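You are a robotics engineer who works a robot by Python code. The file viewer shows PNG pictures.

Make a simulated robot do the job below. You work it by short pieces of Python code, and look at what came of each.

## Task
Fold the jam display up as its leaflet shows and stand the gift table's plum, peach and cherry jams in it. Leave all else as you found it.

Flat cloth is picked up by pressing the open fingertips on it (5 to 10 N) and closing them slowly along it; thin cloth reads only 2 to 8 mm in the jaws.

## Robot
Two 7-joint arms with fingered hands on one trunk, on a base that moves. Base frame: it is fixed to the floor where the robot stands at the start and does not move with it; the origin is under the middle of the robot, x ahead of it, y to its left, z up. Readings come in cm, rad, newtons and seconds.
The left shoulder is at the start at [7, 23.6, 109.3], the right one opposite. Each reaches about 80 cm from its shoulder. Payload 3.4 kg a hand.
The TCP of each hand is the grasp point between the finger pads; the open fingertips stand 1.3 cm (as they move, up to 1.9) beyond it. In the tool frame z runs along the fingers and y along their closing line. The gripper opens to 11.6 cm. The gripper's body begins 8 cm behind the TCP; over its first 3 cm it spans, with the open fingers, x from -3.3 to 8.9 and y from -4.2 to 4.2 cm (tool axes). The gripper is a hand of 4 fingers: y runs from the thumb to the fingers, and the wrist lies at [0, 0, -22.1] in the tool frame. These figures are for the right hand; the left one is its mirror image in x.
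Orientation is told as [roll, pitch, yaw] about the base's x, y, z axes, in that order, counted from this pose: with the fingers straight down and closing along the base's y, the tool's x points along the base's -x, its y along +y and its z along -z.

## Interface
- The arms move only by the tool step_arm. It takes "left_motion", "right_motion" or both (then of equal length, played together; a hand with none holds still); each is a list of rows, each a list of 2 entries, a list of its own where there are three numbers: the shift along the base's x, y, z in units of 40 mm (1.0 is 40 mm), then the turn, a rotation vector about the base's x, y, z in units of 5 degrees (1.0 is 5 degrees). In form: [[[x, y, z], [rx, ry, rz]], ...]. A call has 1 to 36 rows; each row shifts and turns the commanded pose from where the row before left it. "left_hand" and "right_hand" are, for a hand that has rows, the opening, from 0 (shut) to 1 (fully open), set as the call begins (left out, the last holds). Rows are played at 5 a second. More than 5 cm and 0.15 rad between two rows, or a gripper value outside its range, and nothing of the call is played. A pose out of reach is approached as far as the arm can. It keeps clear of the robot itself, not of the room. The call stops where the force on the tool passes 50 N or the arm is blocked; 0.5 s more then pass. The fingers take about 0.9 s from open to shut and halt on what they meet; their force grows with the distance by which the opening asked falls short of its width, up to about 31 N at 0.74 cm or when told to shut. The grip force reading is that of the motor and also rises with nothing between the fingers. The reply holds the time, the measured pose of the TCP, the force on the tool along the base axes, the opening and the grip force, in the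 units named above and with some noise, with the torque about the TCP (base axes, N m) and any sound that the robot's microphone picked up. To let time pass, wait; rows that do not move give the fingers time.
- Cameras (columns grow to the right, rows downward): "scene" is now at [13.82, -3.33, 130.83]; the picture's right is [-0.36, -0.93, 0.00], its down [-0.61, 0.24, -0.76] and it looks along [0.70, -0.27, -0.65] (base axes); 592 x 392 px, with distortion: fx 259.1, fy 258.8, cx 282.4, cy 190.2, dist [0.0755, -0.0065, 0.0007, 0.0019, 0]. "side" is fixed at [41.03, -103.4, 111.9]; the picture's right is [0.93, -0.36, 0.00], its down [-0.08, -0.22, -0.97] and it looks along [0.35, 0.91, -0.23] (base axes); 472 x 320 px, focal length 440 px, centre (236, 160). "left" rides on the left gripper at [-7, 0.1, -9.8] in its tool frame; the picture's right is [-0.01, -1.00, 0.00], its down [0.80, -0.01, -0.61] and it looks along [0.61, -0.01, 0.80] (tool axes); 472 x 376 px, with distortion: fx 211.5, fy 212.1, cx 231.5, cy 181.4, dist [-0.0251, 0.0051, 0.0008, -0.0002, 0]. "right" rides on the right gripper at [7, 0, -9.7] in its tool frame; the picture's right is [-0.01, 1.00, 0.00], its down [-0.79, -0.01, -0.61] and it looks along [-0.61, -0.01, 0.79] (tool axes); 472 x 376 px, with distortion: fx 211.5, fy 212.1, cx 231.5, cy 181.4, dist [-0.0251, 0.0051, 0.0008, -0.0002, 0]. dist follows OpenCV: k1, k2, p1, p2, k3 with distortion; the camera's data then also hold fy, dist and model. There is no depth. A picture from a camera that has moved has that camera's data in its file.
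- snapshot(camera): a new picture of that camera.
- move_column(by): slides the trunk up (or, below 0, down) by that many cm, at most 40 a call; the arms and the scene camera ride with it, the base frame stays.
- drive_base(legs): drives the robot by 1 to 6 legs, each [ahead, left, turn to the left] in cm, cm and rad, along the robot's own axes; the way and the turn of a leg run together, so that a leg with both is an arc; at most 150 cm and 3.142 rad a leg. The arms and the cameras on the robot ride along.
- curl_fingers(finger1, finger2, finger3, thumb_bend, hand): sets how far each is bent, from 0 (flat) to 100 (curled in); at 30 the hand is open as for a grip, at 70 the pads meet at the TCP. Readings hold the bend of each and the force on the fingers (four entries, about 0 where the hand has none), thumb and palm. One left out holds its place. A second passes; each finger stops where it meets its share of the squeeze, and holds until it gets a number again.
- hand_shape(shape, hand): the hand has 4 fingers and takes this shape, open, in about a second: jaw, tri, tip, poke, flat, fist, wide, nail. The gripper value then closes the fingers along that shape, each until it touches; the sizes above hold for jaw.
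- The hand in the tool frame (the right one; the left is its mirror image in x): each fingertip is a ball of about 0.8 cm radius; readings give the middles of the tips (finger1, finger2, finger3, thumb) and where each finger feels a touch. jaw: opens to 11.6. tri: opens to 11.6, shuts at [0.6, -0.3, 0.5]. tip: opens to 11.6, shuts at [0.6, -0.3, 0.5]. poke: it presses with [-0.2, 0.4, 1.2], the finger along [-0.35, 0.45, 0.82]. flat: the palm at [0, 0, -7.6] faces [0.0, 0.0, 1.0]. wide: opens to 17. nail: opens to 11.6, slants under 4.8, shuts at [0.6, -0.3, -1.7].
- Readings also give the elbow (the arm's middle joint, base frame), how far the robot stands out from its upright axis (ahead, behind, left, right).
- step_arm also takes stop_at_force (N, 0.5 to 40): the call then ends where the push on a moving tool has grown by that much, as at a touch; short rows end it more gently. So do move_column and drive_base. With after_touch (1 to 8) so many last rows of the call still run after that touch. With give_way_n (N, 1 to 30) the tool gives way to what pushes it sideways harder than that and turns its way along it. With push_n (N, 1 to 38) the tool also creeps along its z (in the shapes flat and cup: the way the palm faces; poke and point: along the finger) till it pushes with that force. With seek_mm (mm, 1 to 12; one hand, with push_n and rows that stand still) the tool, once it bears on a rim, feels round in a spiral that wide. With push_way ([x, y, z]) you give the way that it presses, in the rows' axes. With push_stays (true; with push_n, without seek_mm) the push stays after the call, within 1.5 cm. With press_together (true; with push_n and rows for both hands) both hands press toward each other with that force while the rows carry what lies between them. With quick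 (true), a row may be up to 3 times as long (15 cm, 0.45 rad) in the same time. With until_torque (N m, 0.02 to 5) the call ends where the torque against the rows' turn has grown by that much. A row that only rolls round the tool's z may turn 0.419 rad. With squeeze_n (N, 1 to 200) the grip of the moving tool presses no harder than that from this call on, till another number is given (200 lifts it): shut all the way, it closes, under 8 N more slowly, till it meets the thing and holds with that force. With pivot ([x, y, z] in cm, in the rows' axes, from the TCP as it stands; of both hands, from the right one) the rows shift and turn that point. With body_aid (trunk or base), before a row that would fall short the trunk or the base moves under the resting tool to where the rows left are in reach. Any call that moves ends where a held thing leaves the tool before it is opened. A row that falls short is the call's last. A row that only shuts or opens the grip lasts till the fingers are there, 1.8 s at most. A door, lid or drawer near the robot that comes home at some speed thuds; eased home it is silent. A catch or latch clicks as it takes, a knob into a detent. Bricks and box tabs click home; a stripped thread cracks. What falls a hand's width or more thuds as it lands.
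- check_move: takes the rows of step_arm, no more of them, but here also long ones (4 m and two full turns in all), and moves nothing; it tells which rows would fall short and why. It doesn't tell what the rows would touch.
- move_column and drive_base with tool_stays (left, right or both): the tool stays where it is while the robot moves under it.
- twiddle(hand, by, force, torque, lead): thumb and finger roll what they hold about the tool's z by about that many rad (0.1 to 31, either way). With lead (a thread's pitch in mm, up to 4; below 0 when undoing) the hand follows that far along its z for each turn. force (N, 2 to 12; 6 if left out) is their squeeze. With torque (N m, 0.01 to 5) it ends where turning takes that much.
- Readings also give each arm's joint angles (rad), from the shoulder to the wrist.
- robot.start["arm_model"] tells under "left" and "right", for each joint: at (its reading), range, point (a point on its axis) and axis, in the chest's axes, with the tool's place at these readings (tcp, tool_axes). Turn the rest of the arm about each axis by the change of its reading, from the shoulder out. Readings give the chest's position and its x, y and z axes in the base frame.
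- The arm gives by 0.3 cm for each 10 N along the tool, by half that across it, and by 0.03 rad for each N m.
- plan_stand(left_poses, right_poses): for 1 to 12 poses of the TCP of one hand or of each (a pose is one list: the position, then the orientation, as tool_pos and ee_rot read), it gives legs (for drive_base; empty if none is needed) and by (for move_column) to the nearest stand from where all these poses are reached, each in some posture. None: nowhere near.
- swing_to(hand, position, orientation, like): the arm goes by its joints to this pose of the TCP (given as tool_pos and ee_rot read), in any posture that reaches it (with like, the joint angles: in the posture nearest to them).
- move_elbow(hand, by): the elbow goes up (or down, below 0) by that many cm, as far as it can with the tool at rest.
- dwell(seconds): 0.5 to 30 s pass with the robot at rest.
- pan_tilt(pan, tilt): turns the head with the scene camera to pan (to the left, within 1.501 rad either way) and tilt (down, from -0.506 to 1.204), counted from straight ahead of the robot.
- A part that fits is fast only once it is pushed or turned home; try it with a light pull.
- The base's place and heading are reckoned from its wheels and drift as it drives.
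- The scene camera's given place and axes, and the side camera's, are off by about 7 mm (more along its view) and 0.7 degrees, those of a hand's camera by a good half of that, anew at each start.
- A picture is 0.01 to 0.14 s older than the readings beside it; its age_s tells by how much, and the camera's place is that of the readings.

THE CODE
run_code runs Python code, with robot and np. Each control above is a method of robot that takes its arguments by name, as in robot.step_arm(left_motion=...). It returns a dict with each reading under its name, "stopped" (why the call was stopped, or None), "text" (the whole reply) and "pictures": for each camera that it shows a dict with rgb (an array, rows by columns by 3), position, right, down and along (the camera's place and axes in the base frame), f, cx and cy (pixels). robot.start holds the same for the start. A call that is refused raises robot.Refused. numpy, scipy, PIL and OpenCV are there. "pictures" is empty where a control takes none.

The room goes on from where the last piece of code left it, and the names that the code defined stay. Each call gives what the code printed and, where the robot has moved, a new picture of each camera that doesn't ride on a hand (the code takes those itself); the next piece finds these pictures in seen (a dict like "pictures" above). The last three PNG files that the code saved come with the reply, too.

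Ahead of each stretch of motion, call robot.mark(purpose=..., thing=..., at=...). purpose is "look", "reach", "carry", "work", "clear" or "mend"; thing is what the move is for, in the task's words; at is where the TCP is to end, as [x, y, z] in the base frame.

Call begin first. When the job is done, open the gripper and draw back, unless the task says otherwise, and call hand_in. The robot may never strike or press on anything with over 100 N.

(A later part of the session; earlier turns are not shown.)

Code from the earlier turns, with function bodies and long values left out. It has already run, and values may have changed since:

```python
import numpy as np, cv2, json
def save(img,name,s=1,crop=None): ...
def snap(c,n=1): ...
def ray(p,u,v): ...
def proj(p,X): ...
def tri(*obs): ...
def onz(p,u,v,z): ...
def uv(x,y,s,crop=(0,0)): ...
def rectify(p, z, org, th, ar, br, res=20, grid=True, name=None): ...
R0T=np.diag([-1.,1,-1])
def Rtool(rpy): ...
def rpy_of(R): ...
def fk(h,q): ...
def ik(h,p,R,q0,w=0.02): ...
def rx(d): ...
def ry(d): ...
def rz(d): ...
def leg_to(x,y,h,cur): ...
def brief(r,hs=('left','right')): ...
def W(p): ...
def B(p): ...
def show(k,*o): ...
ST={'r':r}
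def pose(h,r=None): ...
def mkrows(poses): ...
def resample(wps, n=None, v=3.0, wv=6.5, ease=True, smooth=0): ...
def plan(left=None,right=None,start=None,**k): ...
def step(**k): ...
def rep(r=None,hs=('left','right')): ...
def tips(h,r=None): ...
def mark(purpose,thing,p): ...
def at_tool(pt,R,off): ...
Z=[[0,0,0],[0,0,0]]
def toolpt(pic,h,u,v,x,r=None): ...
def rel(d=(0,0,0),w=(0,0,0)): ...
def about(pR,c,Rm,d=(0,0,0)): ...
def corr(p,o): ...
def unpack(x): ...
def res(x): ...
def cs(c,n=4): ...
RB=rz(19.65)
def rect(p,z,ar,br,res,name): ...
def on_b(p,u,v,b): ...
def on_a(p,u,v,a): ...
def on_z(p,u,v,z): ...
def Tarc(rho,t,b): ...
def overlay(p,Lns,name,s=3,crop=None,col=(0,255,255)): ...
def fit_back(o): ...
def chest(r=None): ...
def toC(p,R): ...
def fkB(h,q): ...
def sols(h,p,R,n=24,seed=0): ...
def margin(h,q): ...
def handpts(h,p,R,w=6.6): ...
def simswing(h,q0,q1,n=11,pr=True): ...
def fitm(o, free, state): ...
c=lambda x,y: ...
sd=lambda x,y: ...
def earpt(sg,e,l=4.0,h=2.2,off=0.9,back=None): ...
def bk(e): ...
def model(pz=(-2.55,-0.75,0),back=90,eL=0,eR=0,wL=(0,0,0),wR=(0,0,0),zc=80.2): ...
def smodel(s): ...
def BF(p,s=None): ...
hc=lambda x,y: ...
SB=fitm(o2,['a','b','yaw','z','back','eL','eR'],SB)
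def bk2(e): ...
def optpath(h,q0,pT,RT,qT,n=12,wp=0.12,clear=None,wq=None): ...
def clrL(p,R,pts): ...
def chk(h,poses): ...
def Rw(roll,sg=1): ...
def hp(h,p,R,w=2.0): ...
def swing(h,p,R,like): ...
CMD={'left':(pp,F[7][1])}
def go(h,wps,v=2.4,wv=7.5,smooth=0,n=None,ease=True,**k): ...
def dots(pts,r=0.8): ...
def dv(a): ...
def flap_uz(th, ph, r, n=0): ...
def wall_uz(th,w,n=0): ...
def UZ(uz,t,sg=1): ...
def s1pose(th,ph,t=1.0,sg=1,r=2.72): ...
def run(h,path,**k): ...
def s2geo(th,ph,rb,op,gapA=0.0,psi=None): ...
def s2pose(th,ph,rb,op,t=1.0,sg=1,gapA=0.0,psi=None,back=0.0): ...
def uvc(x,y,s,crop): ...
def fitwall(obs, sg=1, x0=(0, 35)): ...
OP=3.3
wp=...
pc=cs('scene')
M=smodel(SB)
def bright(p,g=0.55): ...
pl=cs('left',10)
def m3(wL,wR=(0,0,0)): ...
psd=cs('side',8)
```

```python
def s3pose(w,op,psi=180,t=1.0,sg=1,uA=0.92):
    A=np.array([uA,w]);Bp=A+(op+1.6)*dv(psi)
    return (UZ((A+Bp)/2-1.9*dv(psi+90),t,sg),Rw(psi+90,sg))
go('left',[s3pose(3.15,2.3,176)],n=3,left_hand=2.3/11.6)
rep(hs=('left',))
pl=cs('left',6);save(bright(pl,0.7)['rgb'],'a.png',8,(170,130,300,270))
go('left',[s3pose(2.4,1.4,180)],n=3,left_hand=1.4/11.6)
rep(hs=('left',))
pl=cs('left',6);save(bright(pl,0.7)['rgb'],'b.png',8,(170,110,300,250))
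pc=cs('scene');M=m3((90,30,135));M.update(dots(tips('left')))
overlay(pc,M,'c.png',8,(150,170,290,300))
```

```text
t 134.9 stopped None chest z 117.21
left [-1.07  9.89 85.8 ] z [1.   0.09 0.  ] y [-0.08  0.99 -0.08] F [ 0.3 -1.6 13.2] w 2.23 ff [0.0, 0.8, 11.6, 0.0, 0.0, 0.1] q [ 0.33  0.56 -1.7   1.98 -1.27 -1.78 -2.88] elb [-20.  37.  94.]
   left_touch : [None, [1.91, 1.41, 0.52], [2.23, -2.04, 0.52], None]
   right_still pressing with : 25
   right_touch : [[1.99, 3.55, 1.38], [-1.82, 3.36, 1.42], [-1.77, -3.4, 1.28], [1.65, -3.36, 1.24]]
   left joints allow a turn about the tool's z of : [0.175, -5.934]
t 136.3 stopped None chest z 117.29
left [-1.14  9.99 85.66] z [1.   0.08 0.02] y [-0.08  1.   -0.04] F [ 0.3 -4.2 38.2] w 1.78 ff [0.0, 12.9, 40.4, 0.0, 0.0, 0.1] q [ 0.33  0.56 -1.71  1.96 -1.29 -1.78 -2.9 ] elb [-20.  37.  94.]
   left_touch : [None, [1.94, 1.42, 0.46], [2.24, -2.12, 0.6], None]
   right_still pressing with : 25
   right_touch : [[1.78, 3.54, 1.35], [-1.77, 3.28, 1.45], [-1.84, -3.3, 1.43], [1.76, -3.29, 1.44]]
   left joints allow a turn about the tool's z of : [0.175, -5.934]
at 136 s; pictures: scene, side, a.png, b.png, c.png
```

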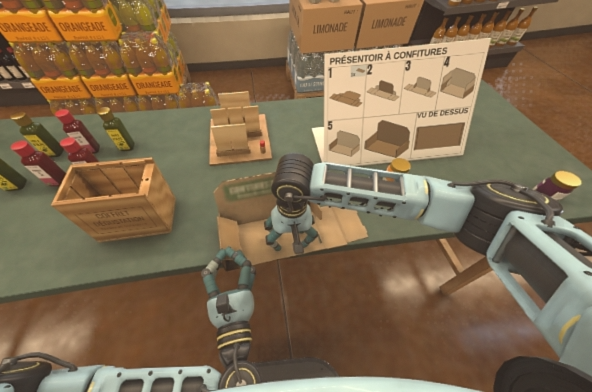

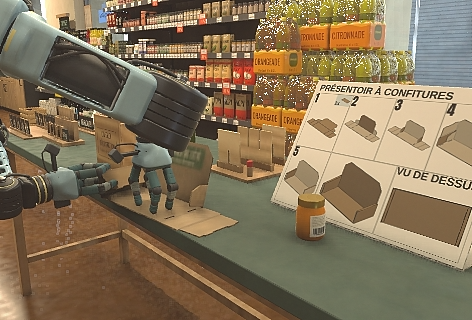

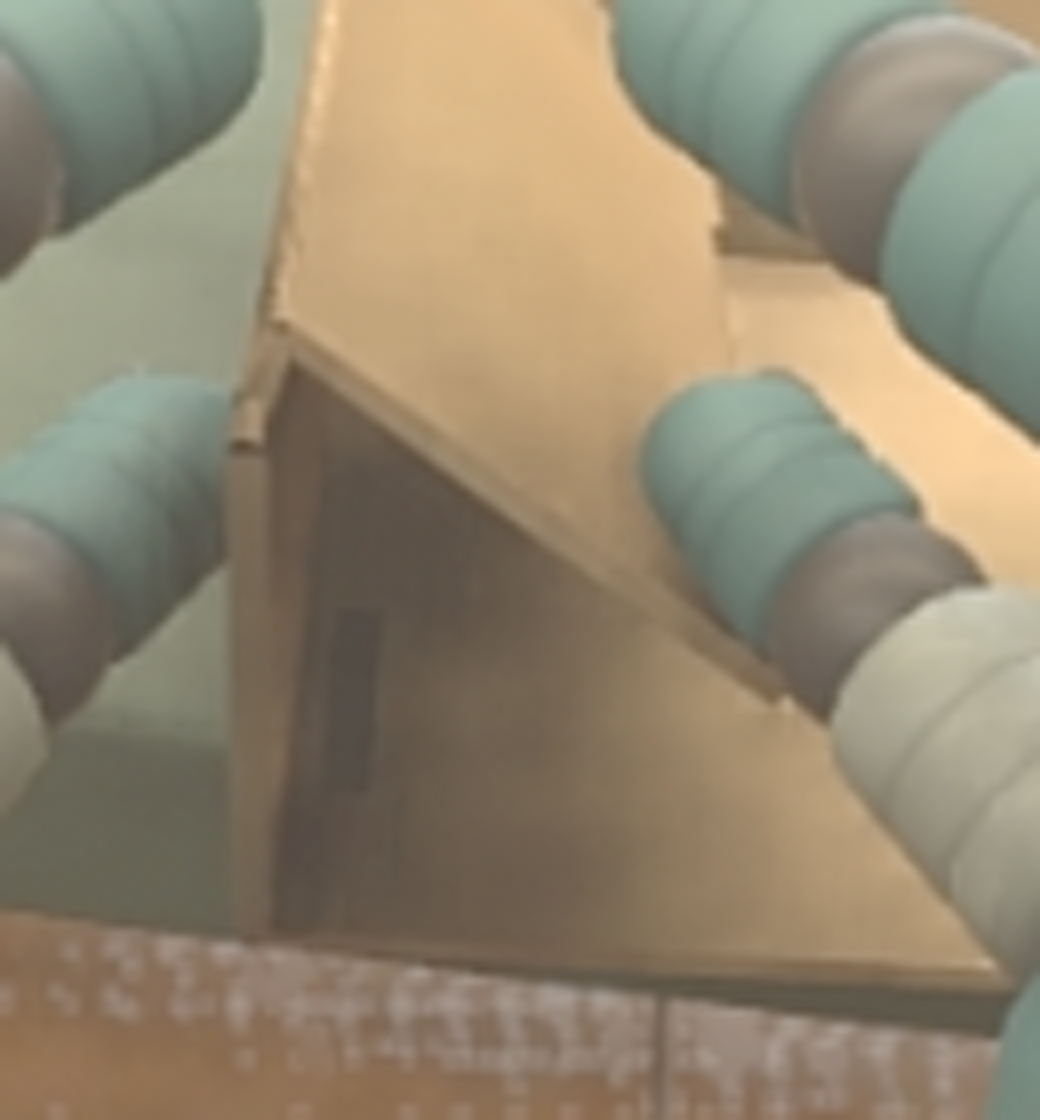

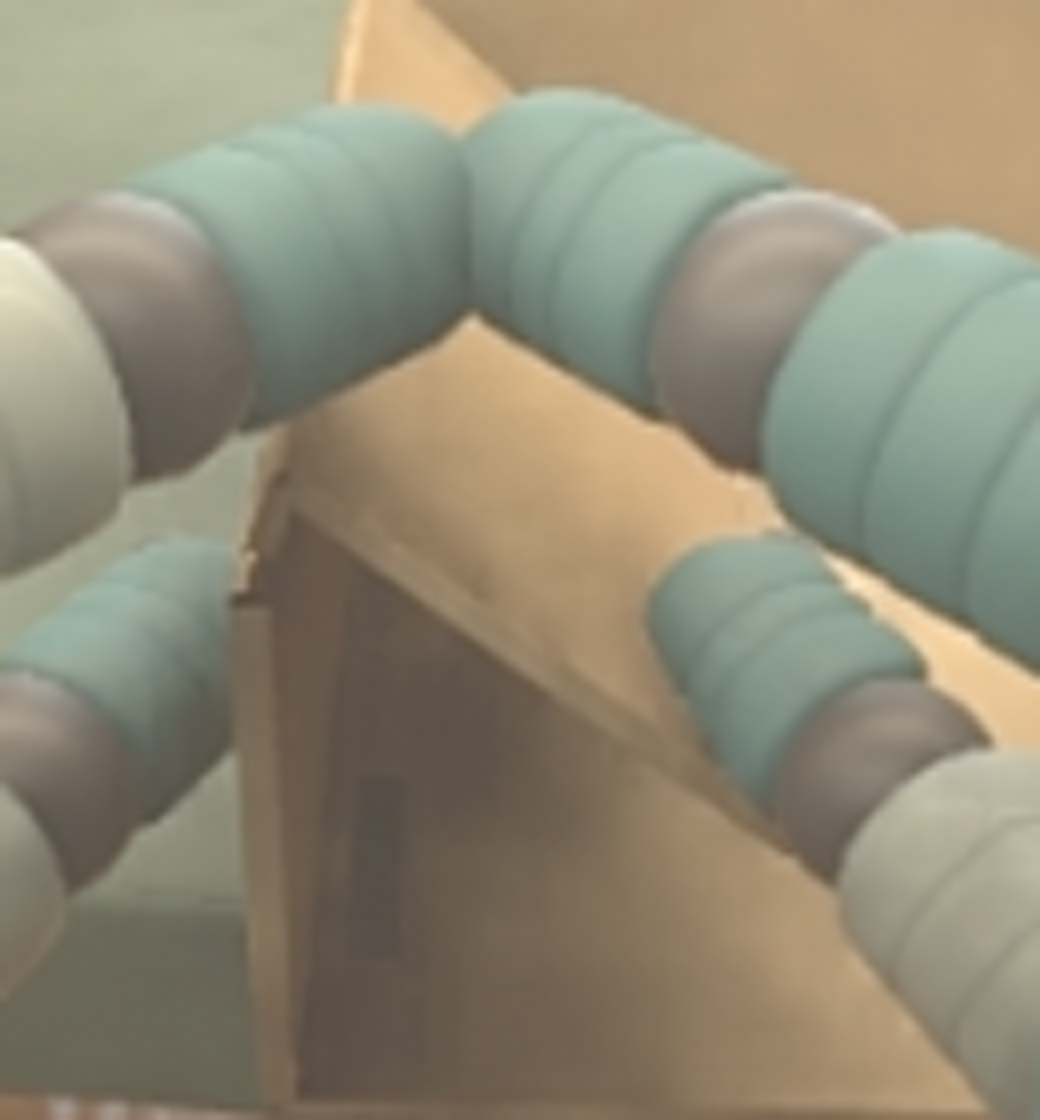

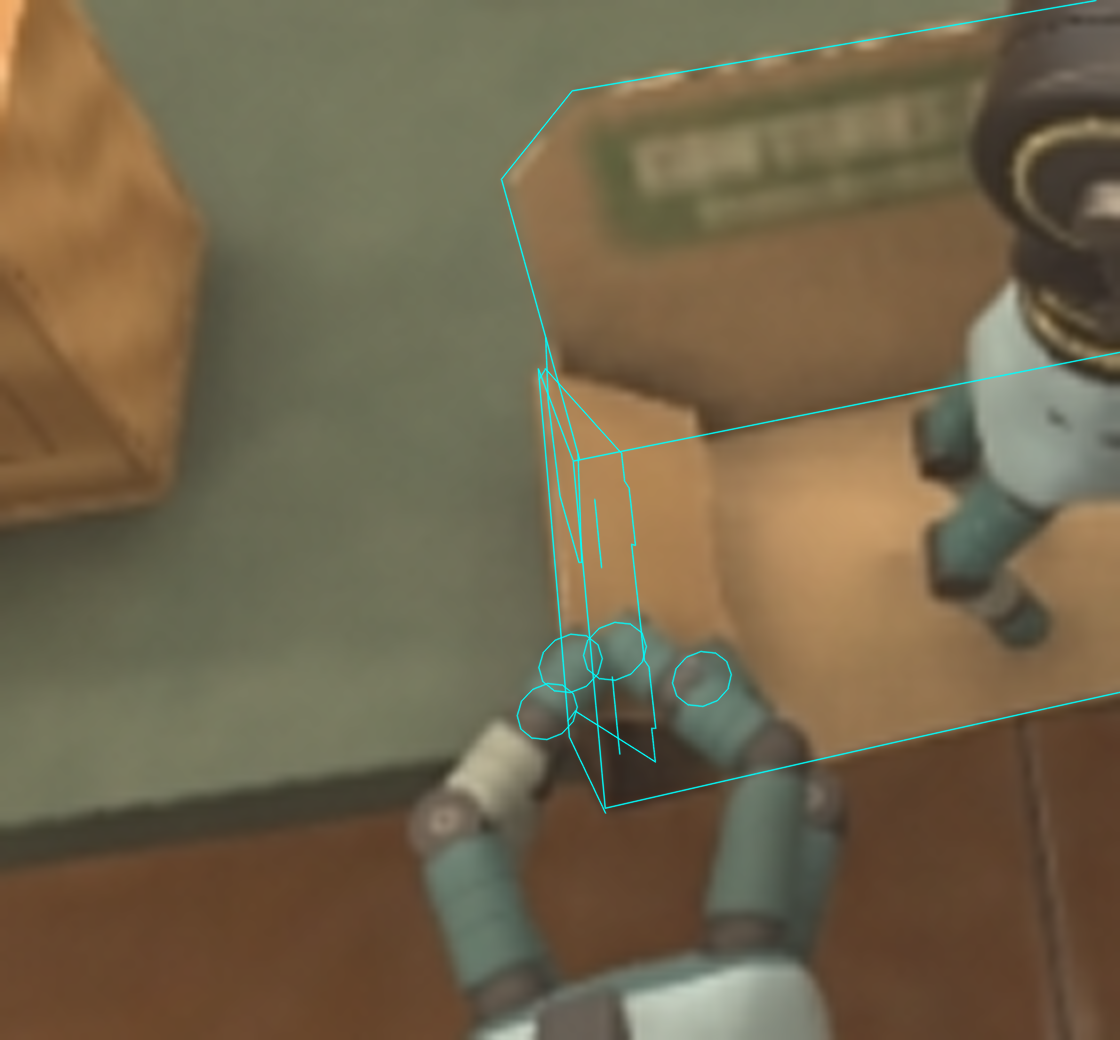

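```python
mark('mend','left side wall of the jam display',s3pose(3.45,2.4,176)[0])
go('left',[s3pose(3.45,2.4,176)],n=2,left_hand=2.4/11.6)
rep()
pl=cs('left',6);overlay(bright(pl,0.7),m3((88,20,108)),'a.png',3)
pc=cs('scene',6);overlay(pc,m3((88,20,108)),'c.png',6,(190,150,390,290))
psd=cs('side',6);overlay(psd,m3((88,20,108)),'b.png',6,(70,110,270,260))
```

```text
t 137.3 stopped None chest z 117.12
left [-1.2   9.82 85.84] z [1.   0.08 0.  ] y [-0.08  0.99 -0.07] F [ 0.5 -0.7  4.9] w 2.5 ff [0.0, 1.2, 5.7, 0.0, 0.1, 0.0] q [ 0.33  0.56 -1.7   1.99 -1.27 -1.78 -2.89] elb [-20.  37.  94.]
right [ 2.84 -4.54 81.6 ] z [-0. -0. -1.] y [ 0.  1. -0.] F [-0.6  1.4 24. ] w 4.55 ff [6.0, 2.5, 4.2, 0.1, 11.4, 0.0] q [ 1.05  0.45 -1.42  1.78 -2.05  1.59  2.8 ] elb [-10. -32. 105.]
   left_touch : [None, [1.84, 1.53, 0.54], [2.29, -1.88, 0.54], None]
   right_still pressing with : 25
   right_touch : [[1.82, 3.47, 1.28], [-1.88, 3.14, 1.36], [-1.98, -3.45, 1.46], [1.81, -3.44, 1.39]]
   left joints allow a turn about the tool's z of : [0.175, -5.934]
at 137 s; pictures: scene, side, a.png, c.png, b.png
```

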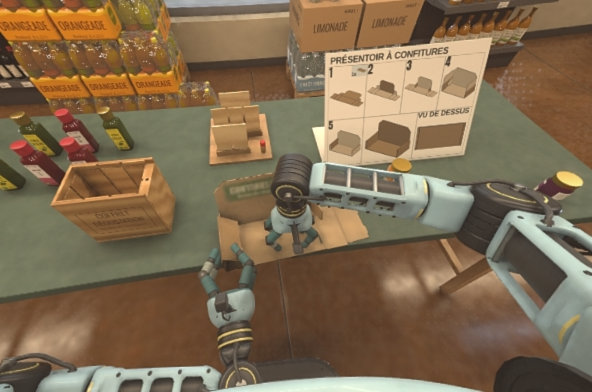

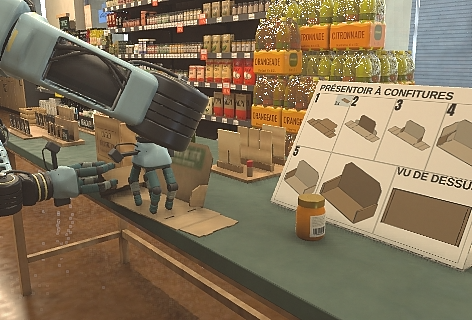

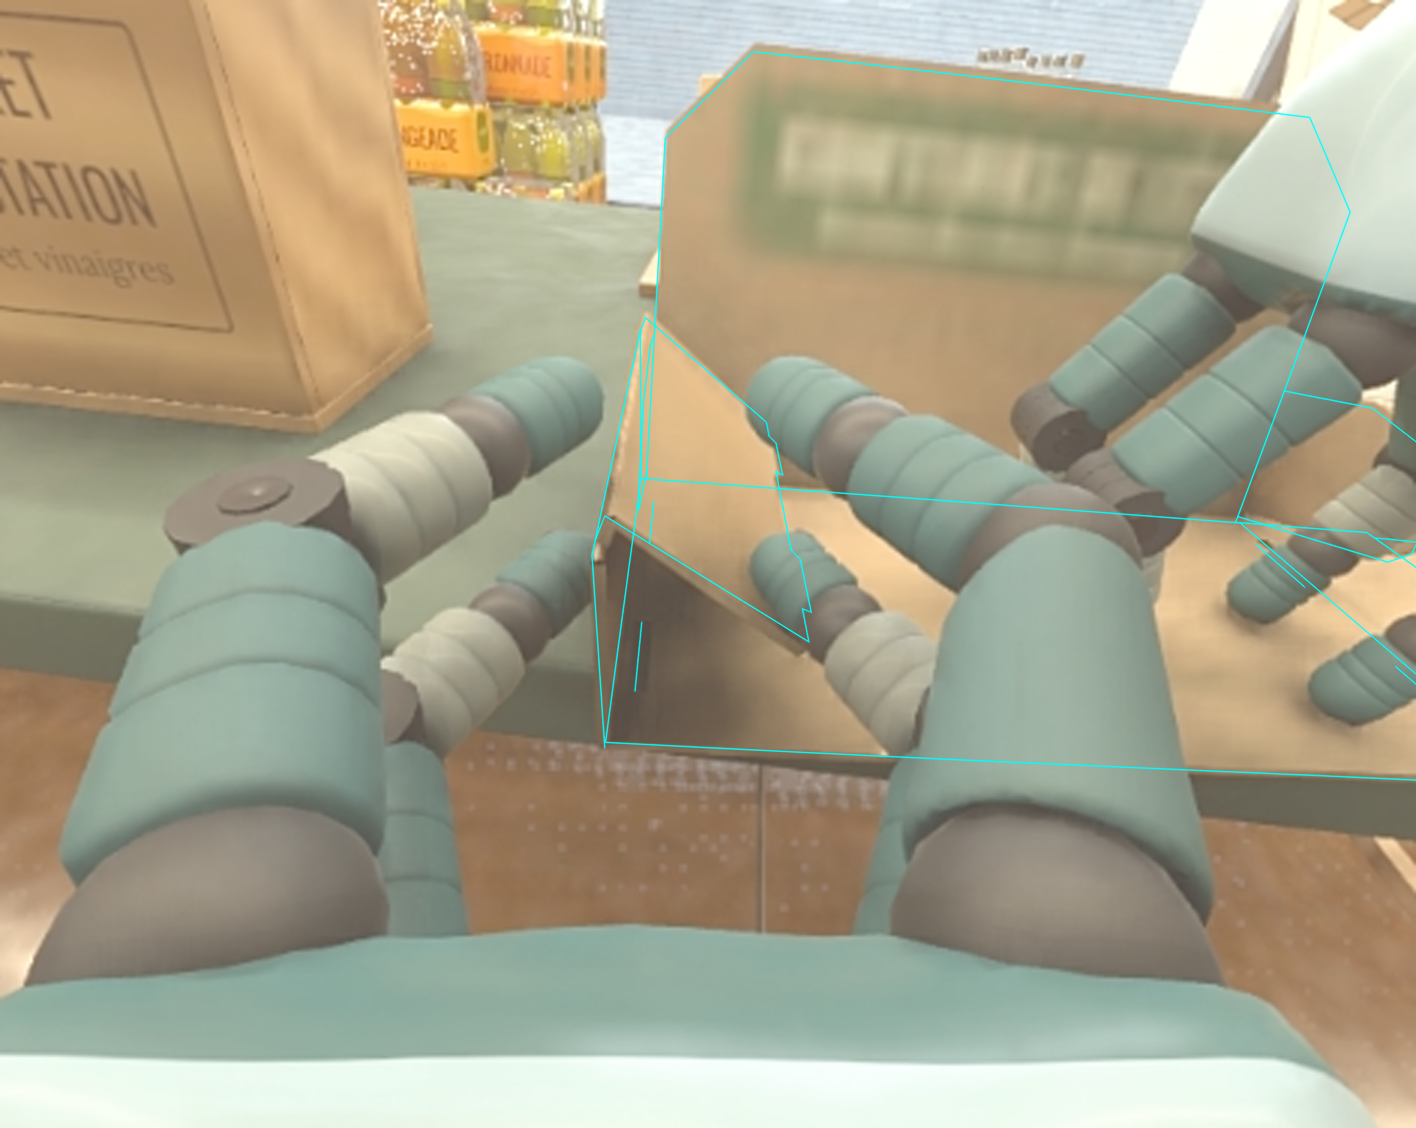

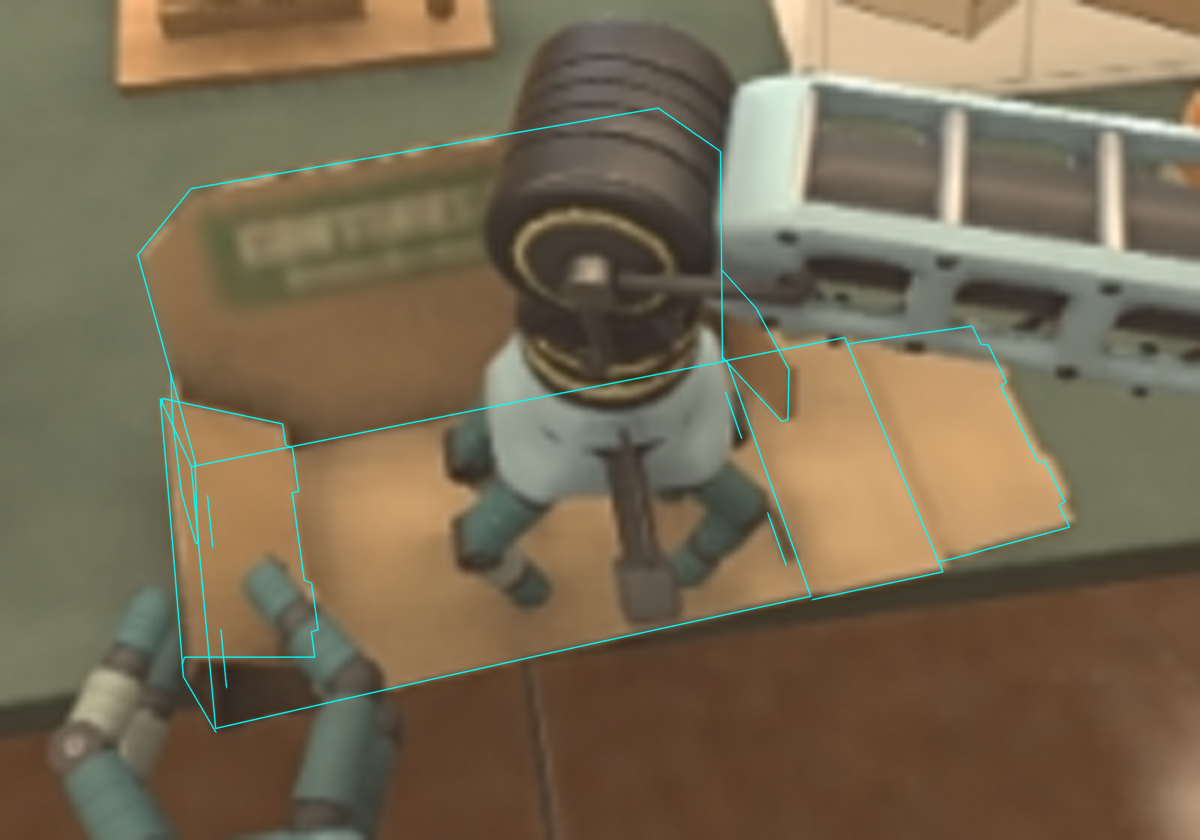

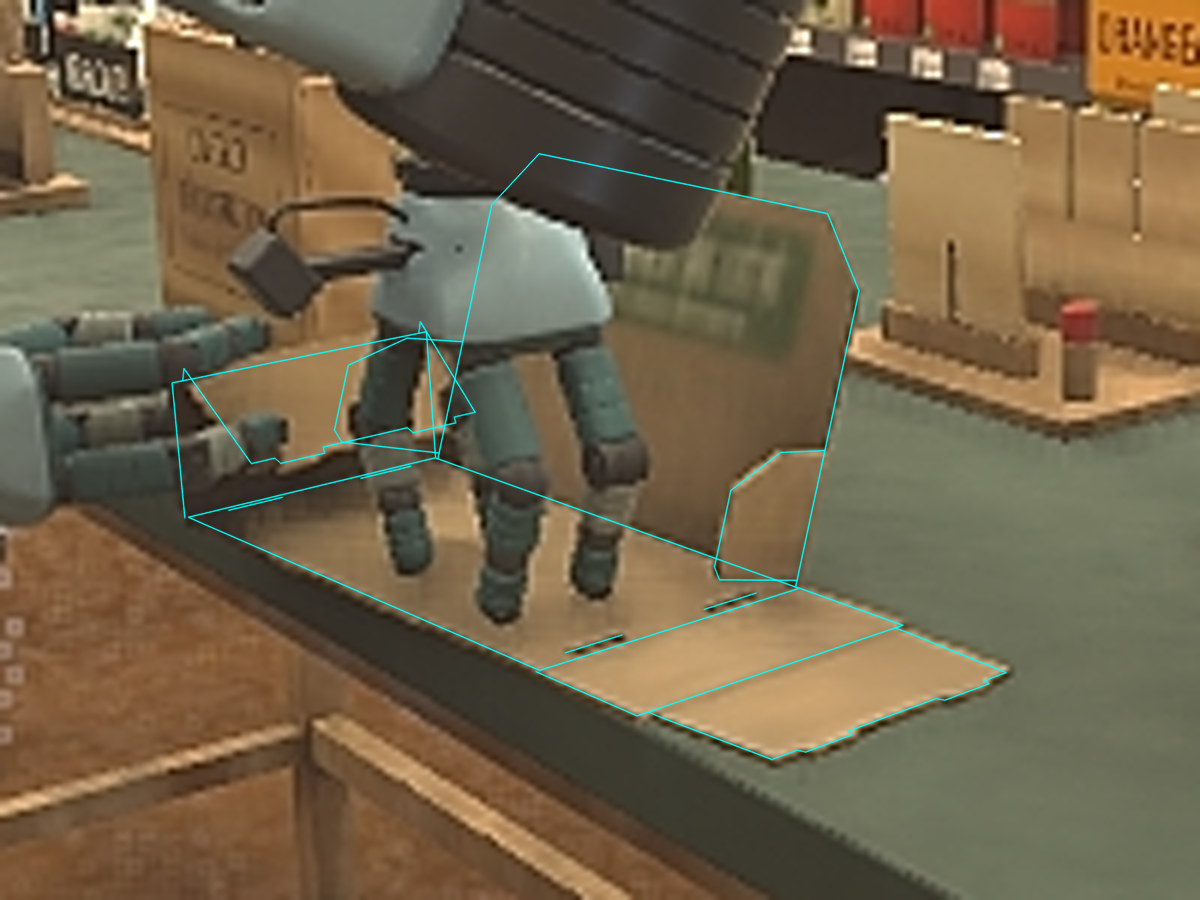

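```python
pr,Rr=pose('right')
CMD['right']=(np.array([2.88,-4.55,80.85]),R0T.copy())
def backpt(bk,s,h=11.7): return BF([11.35+h*np.cos(np.radians(bk)),s,h*np.sin(np.radians(bk))])
RRB=rz(90+SB['yaw'])@R0T
g=backpt(72.5,-3)+[0,0,0.5]
wps=[(np.array([2.9,-4.6,84.0]),rz(3)@R0T),(np.array([4.2,-4.3,91.0]),rz(35)@R0T),(np.array([8.5,-3.6,96.3]),rz(70)@R0T),(g+[0.2,0,4.3],RRB),(g+[0.1,0,2.9],RRB)]
ps=resample([CMD['right']]+wps,v=2.6,wv=7.5,smooth=1)
print(len(ps),chk('right',ps+[(g,RRB),(backpt(90,-3)+[0,0,0.5],RRB)]))
mark('mend','back panel of the jam display',g)
run('right',ps[1:])
rep()
pr_=cs('right',6);overlay(bright(pr_,0.8),m3((88,20,108)),'a.png',2.5)
pc=cs('scene',6);overlay(pc,m3((88,20,108)),'c.png',6,(190,150,390,290))
psd=cs('side',6);overlay(psd,m3((88,20,108)),'b.png',6,(70,110,270,260))
```

```text
17 ['every row is in reach']
t 141.9 stopped None chest z 117.23
left [-1.06  9.77 85.76] z [1.   0.08 0.  ] y [-0.08  0.99 -0.08] F [-0.6 -0.7  6. ] w 2.49 ff [0.0, 9.0, 11.0, 0.0, 0.1, 0.0] q [ 0.33  0.56 -1.7   1.99 -1.28 -1.78 -2.89] elb [-20.  37.  94.]
right [13.76 -2.74 94.56] z [ 0.   -0.01 -1.  ] y [-1.   -0.08 -0.  ] F [0.4 0.4 0. ] w 4.4 ff [0.1, 0.0, 0.1, 0.0, 0.1, 0.1] q [ 1.41  0.23 -1.36  1.34 -1.77  1.7   0.93] elb [ -5. -27. 113.]
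   left_touch : [None, [1.88, 1.6, 0.47], [2.24, -1.65, 0.5], None]
   right joints allow a turn about the tool's z of : [2.094, -3.84]
at 142 s; pictures: scene, side, a.png, c.png, b.png
```

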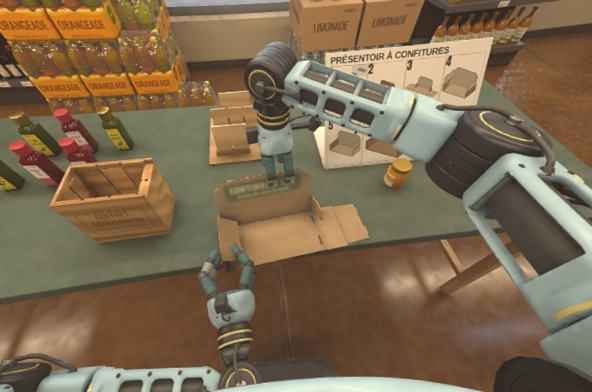

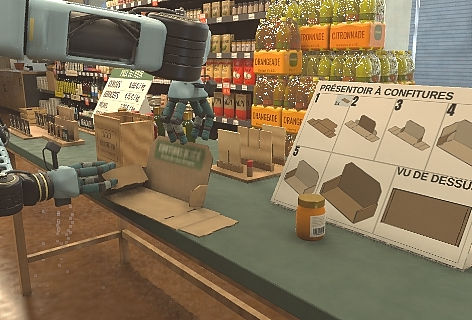

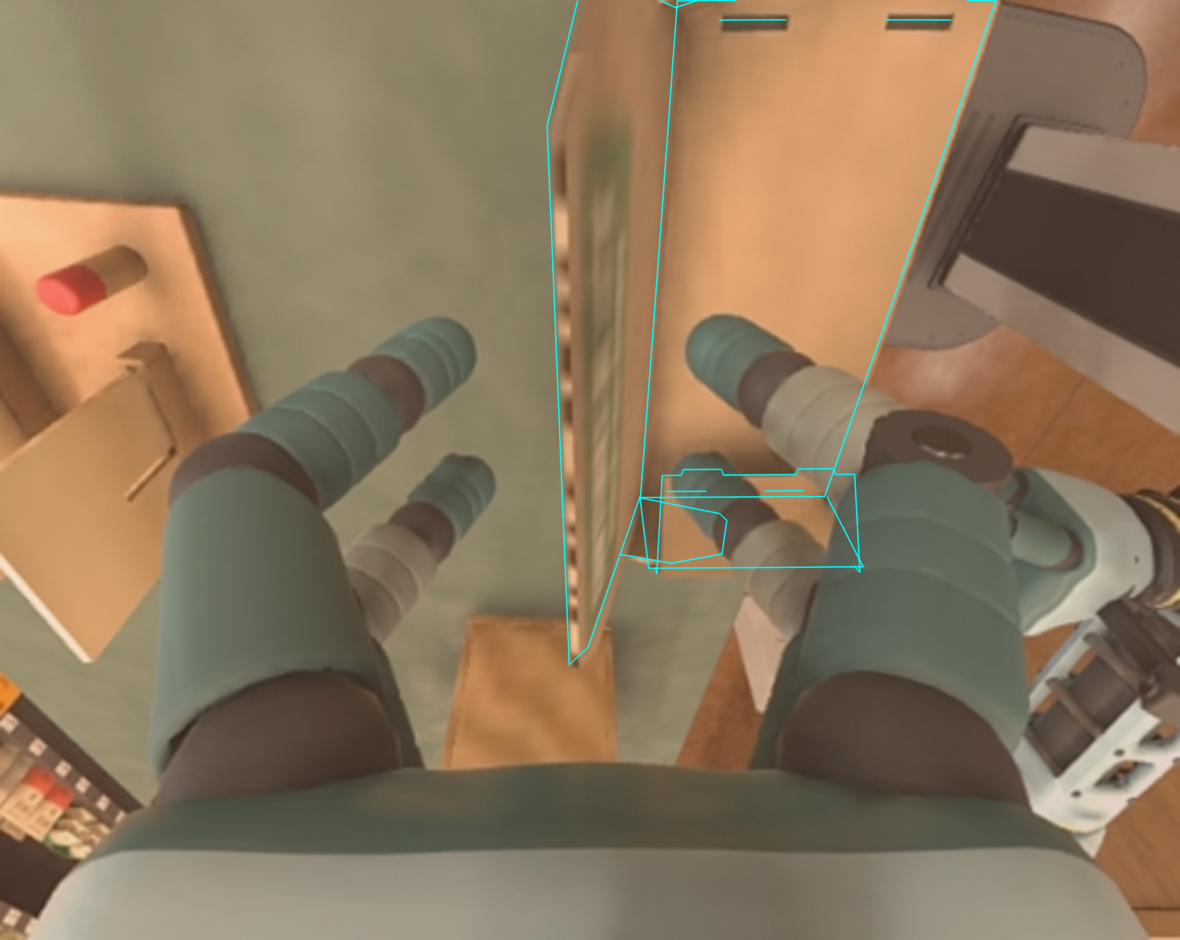

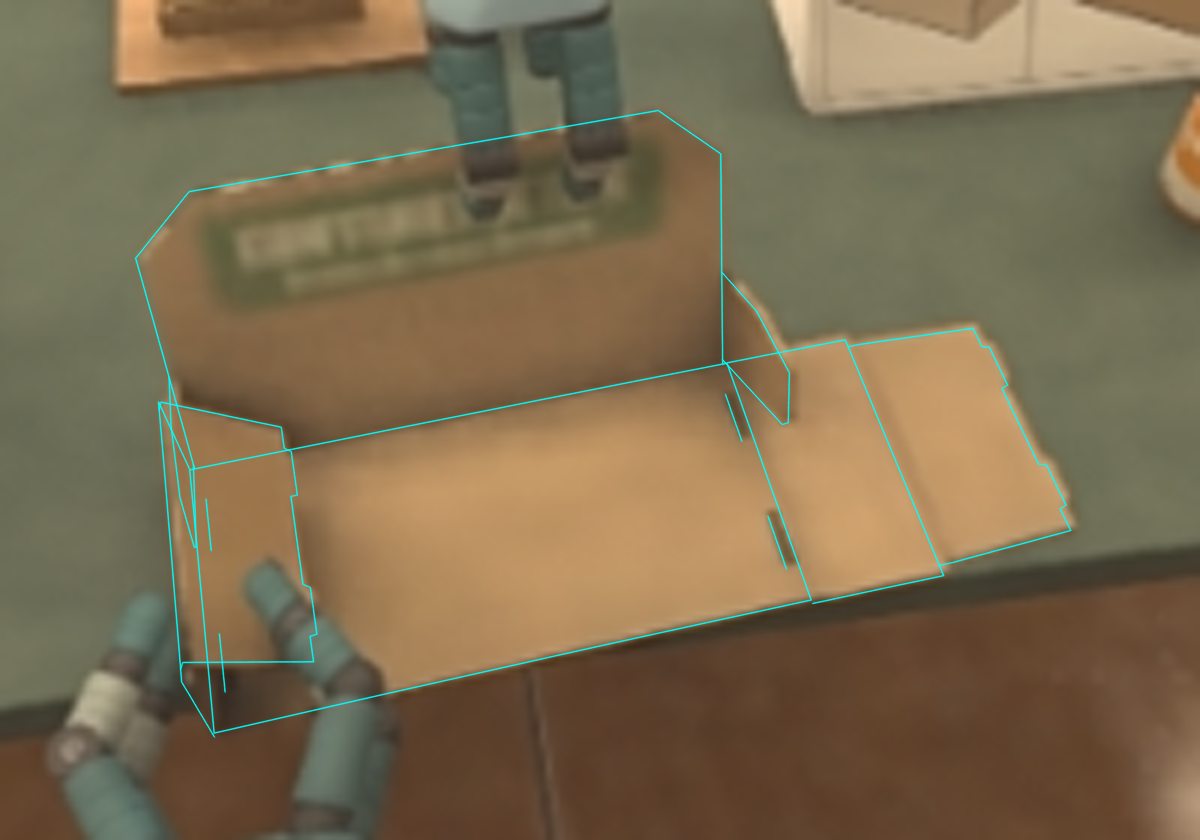

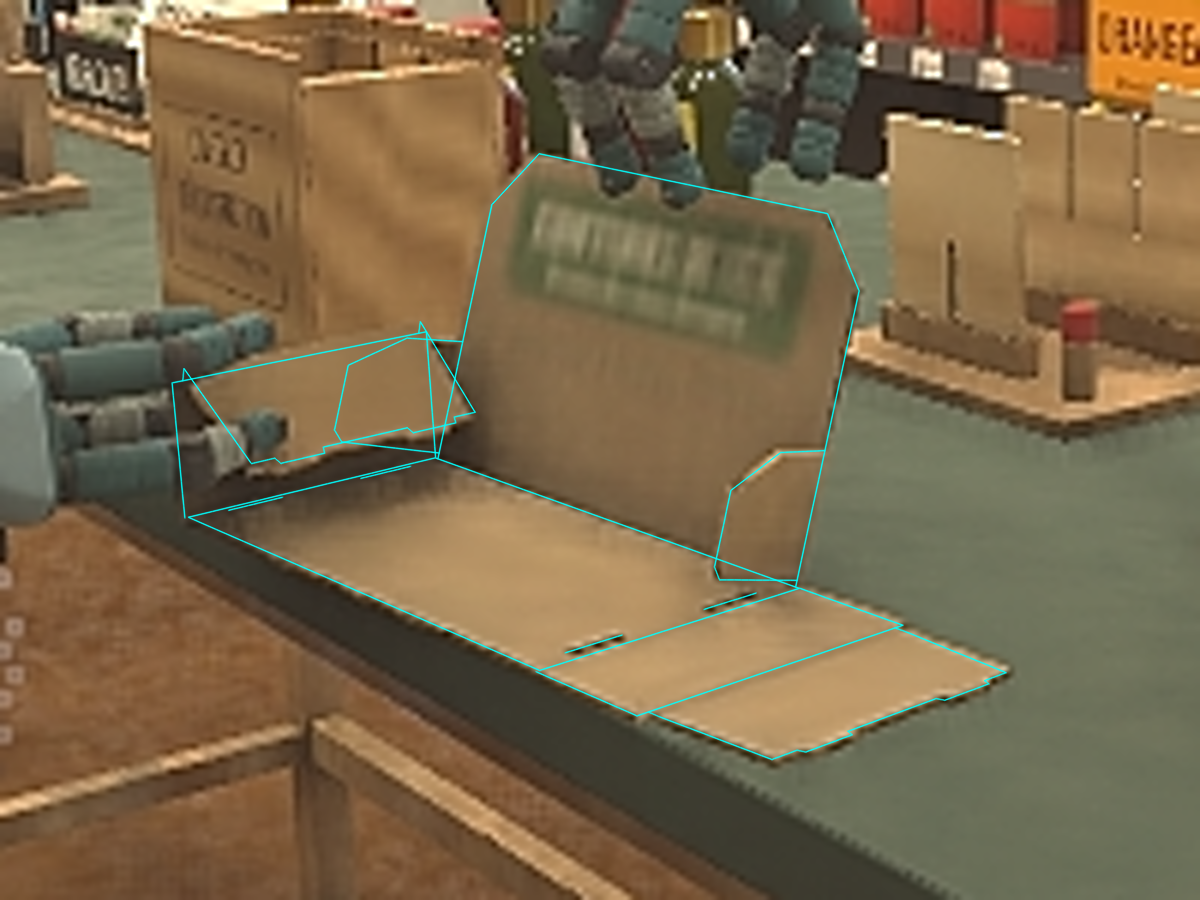

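```python
CMD['right']=(CMD['right'][0]+[0,0,-0.1],CMD['right'][1])
g=backpt(73.5,-3)+[0,0,0.5]
go('right',[(g,RRB)],v=1.4,stop_at_force=8)
step(right_motion=[Z,Z],right_hand=0.0,squeeze_n=20)
rep(hs=('right',))
go('left',[s3pose(3.85,2.8,174)],n=2,left_hand=2.8/11.6)
rep()
mark('work','back panel of the jam display',backpt(89,-3)+[0,0,0.5])
run('right',[(backpt(b_,-3)+[0,0,0.5],RRB) for b_ in (75,78,81,84,86.5,88.3,89,89)],push_n=10,push_stays=True)
rep()
SB['back']=89
pl=cs('left',6);overlay(bright(pl,0.7),m3((88,20,108)),'a.png',3)
pc=cs('scene',6);overlay(pc,m3((88,20,108)),'c.png',6,(190,150,390,290))
psd=cs('side',6);overlay(psd,m3((88,20,108)),'b.png',6,(70,110,270,260))
```

```text
t 145.7 stopped None chest z 117.22
right [13.45 -2.64 91.83] z [ 0.   -0.01 -1.  ] y [-1.   -0.08 -0.  ] F [-1.4  0.3  0.2] w 0.03 ff [19.8, 18.4, 17.4, 0.0, 19.8, 0.1] q [ 1.37  0.24 -1.4   1.35 -1.8   1.66  0.94] elb [ -5. -27. 112.]
   left_mean force : [0.15, -0.57, 5.86]
   left_touch : [None, [1.86, 1.62, 0.49], [2.26, -1.76, 0.59], None]
   right_mean force : [-0.11, 0.04, 0.1]
   right_touch : [[1.89, 0.14, 0.65], [-1.87, 0.14, 0.53], [-1.87, -0.31, 0.23], [1.89, -0.22, 0.32]]
   right joints allow a turn about the tool's z of : [2.094, -3.84]
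t 147.5 stopped None chest z 117.22
left [-1.27  9.85 86.07] z [ 1.    0.08 -0.  ] y [-0.08  0.99 -0.11] F [0.9 0.2 0. ] w 2.79 ff [0.0, 8.4, 8.0, 0.0, 0.0, 0.1] q [ 0.32  0.56 -1.7   2.   -1.28 -1.78 -2.88] elb [-20.  37.  94.]
right [13.49 -2.61 91.84] z [-0.   -0.01 -1.  ] y [-1.   -0.08  0.  ] F [-1.6  0.2  0. ] w 0.03 ff [19.3, 20.5, 17.6, 0.0, 21.3, 0.0] q [ 1.37  0.24 -1.39  1.35 -1.79  1.66  0.94] elb [ -5. -27. 112.]
   left_touch : [None, [1.91, 1.49, 0.43], [2.22, -1.59, 0.39], None]
   right_touch : [[1.76, 0.04, 0.59], [-1.95, 0.03, 0.47], [-1.82, -0.32, 0.32], [1.86, -0.37, 0.31]]
   left joints allow a turn about the tool's z of : [0.175, -5.934]
t 149.7 stopped None chest z 117.08
left [-1.43 10.04 86.18] z [ 1.    0.09 -0.01] y [-0.09  0.99 -0.1 ] F [-5.   9.8 -1. ] w 2.76 ff [0.1, 9.4, 1.6, 0.1, 0.0, 0.1] q [ 0.32  0.57 -1.7   2.01 -1.28 -1.79 -2.88] elb [-20.  38.  94.]
right [10.55 -3.2  91.98] z [ 0.01 -0.01 -1.  ] y [-1.   -0.07 -0.01] F [ 5.7 -6.5 11.8] w 0.06 ff [22.0, 16.8, 20.7, 0.0, 20.6, 0.0] q [ 1.35  0.31 -1.4   1.52 -1.8   1.67  1.04] elb [ -5. -29. 112.]
   left_touch : [None, [1.95, 1.58, 0.42], [2.31, -1.52, 0.53], None]
   right_still pressing with : 10
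   right_touch : [[1.95, -0.01, 0.54], [-1.78, -0.24, 0.34], [-1.87, -0.52, 0.32], [1.95, -0.3, 0.28]]
   right joints allow a turn about the tool's z of : [2.094, -4.014]
at 150 s; pictures: scene, side, a.png, c.png, b.png
```

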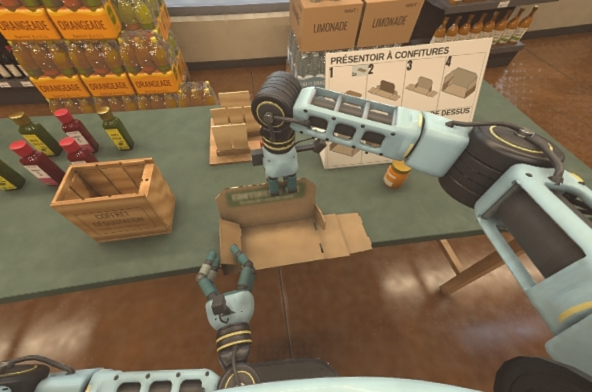

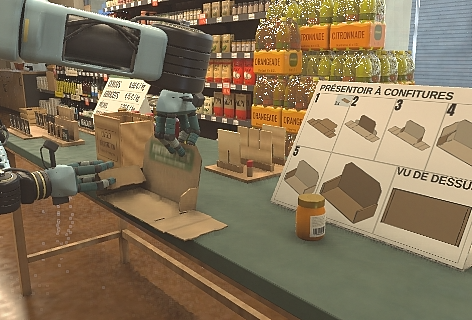

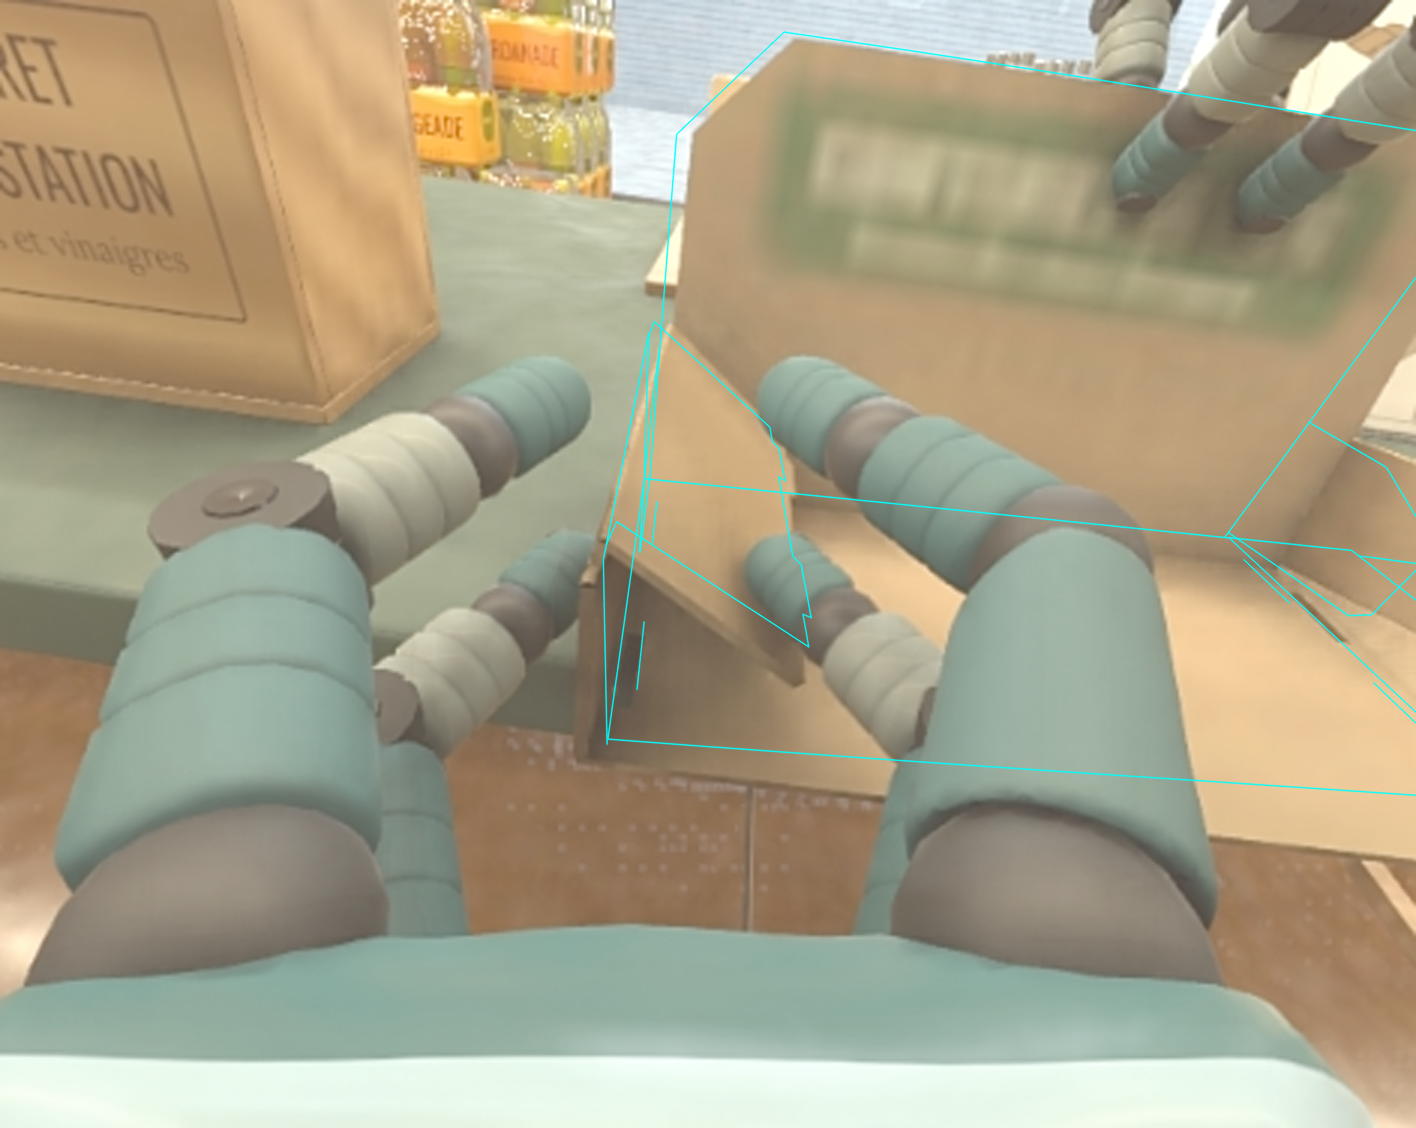

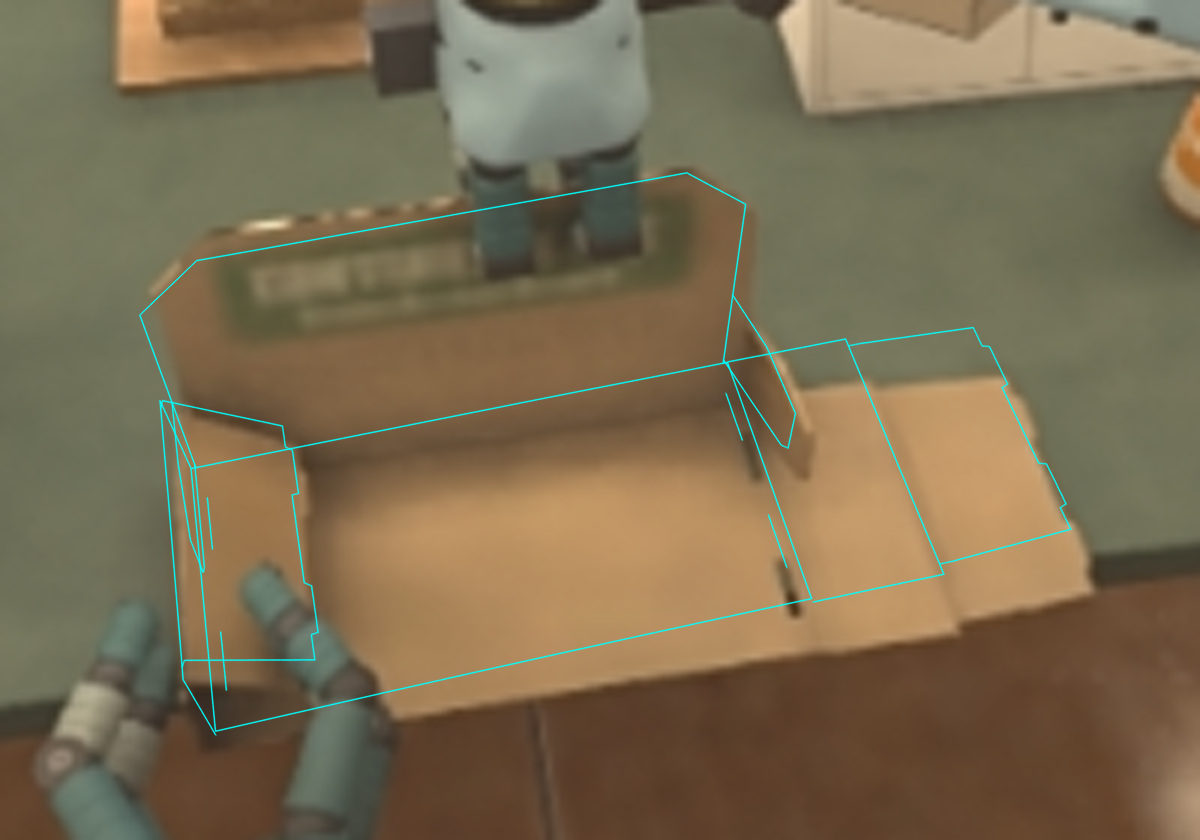

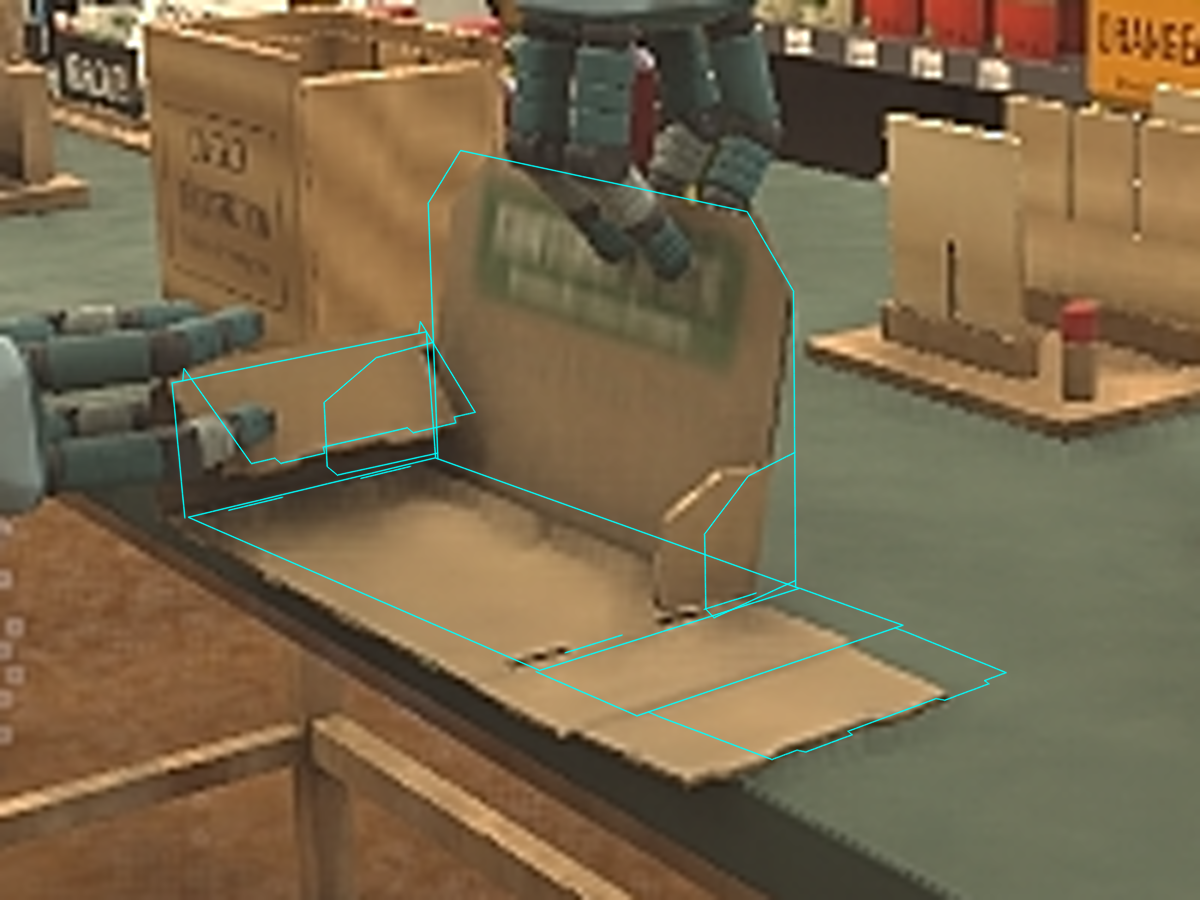

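```python
pc=cs('scene',8);psd=cs('side',8);pr_=cs('right',6)
C1=(190,150);C2=(70,110)
obs=[(pc,'slotR2.63',(0,1),uvc(788,587,6,C1)),(pc,'slotR8.6',(0,1),uvc(752,452,6,C1)),(pc,'outR',1,uvc(960,634,6,C1)),(pc,'inR',2,uvc(1092,594,6,C1)),(pc,'inR',11,uvc(1003,377,6,C1)),(pc,'outL',0,uvc(208,750,6,C1)),
(psd,'slotR2.63',(0,1),uvc(540,657,6,C2)),(psd,'inR',2,uvc(688,786,6,C2)),(psd,'inR',11,uvc(945,692,6,C2)),(psd,'outR',1,uvc(565,737,6,C2)),(psd,'back',4,uvc(786,290,6,C2)),(psd,'back',1,uvc(448,203,6,C2)),(psd,'back',2,uvc(482,155,6,C2)),(pc,'back',2,uvc(207,232,6,C1)),(pc,'back',3,uvc(700,167,6,C1)),
(pl,'back',2,uvc(795,40,3,(0,0))),(pl,'back',1,uvc(694,135,3,(0,0))),(pl,'outL',0,uvc(582,762,3,(0,0)))]
SB=fitm(obs,['a','b','yaw','back'],SB)
overlay(bright(pl,0.7),m3((90,20,110)),'a.png',3)
overlay(bright(pr_,0.8),m3((90,20,110)),'c.png',2.5)
save(bright(psd,0.7)['rgb'],'b.png',12,(90,145,170,205))
```

```text
Traceback (most recent call last):
  File "code77", line 6, in <module>
    SB=fitm(obs,['a','b','yaw','back'],SB)
  File "code45", line 12, in fitm
    s=least_squares(f,[state[k] for k in free]);print({k:round(v,2) for k,v in zip(free,s.x)},'rms',np.sqrt(np.mean(s.fun**2)).round(2));return mk(s.x)
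  File "code45", line 9, in f
    X=M[k][i] if isinstance(i,int) else M[k][list(i)].mean(0)
                                        ~^^^
KeyError: 'slotR2.63'
at 150 s; pictures: none, as the robot has not moved
```

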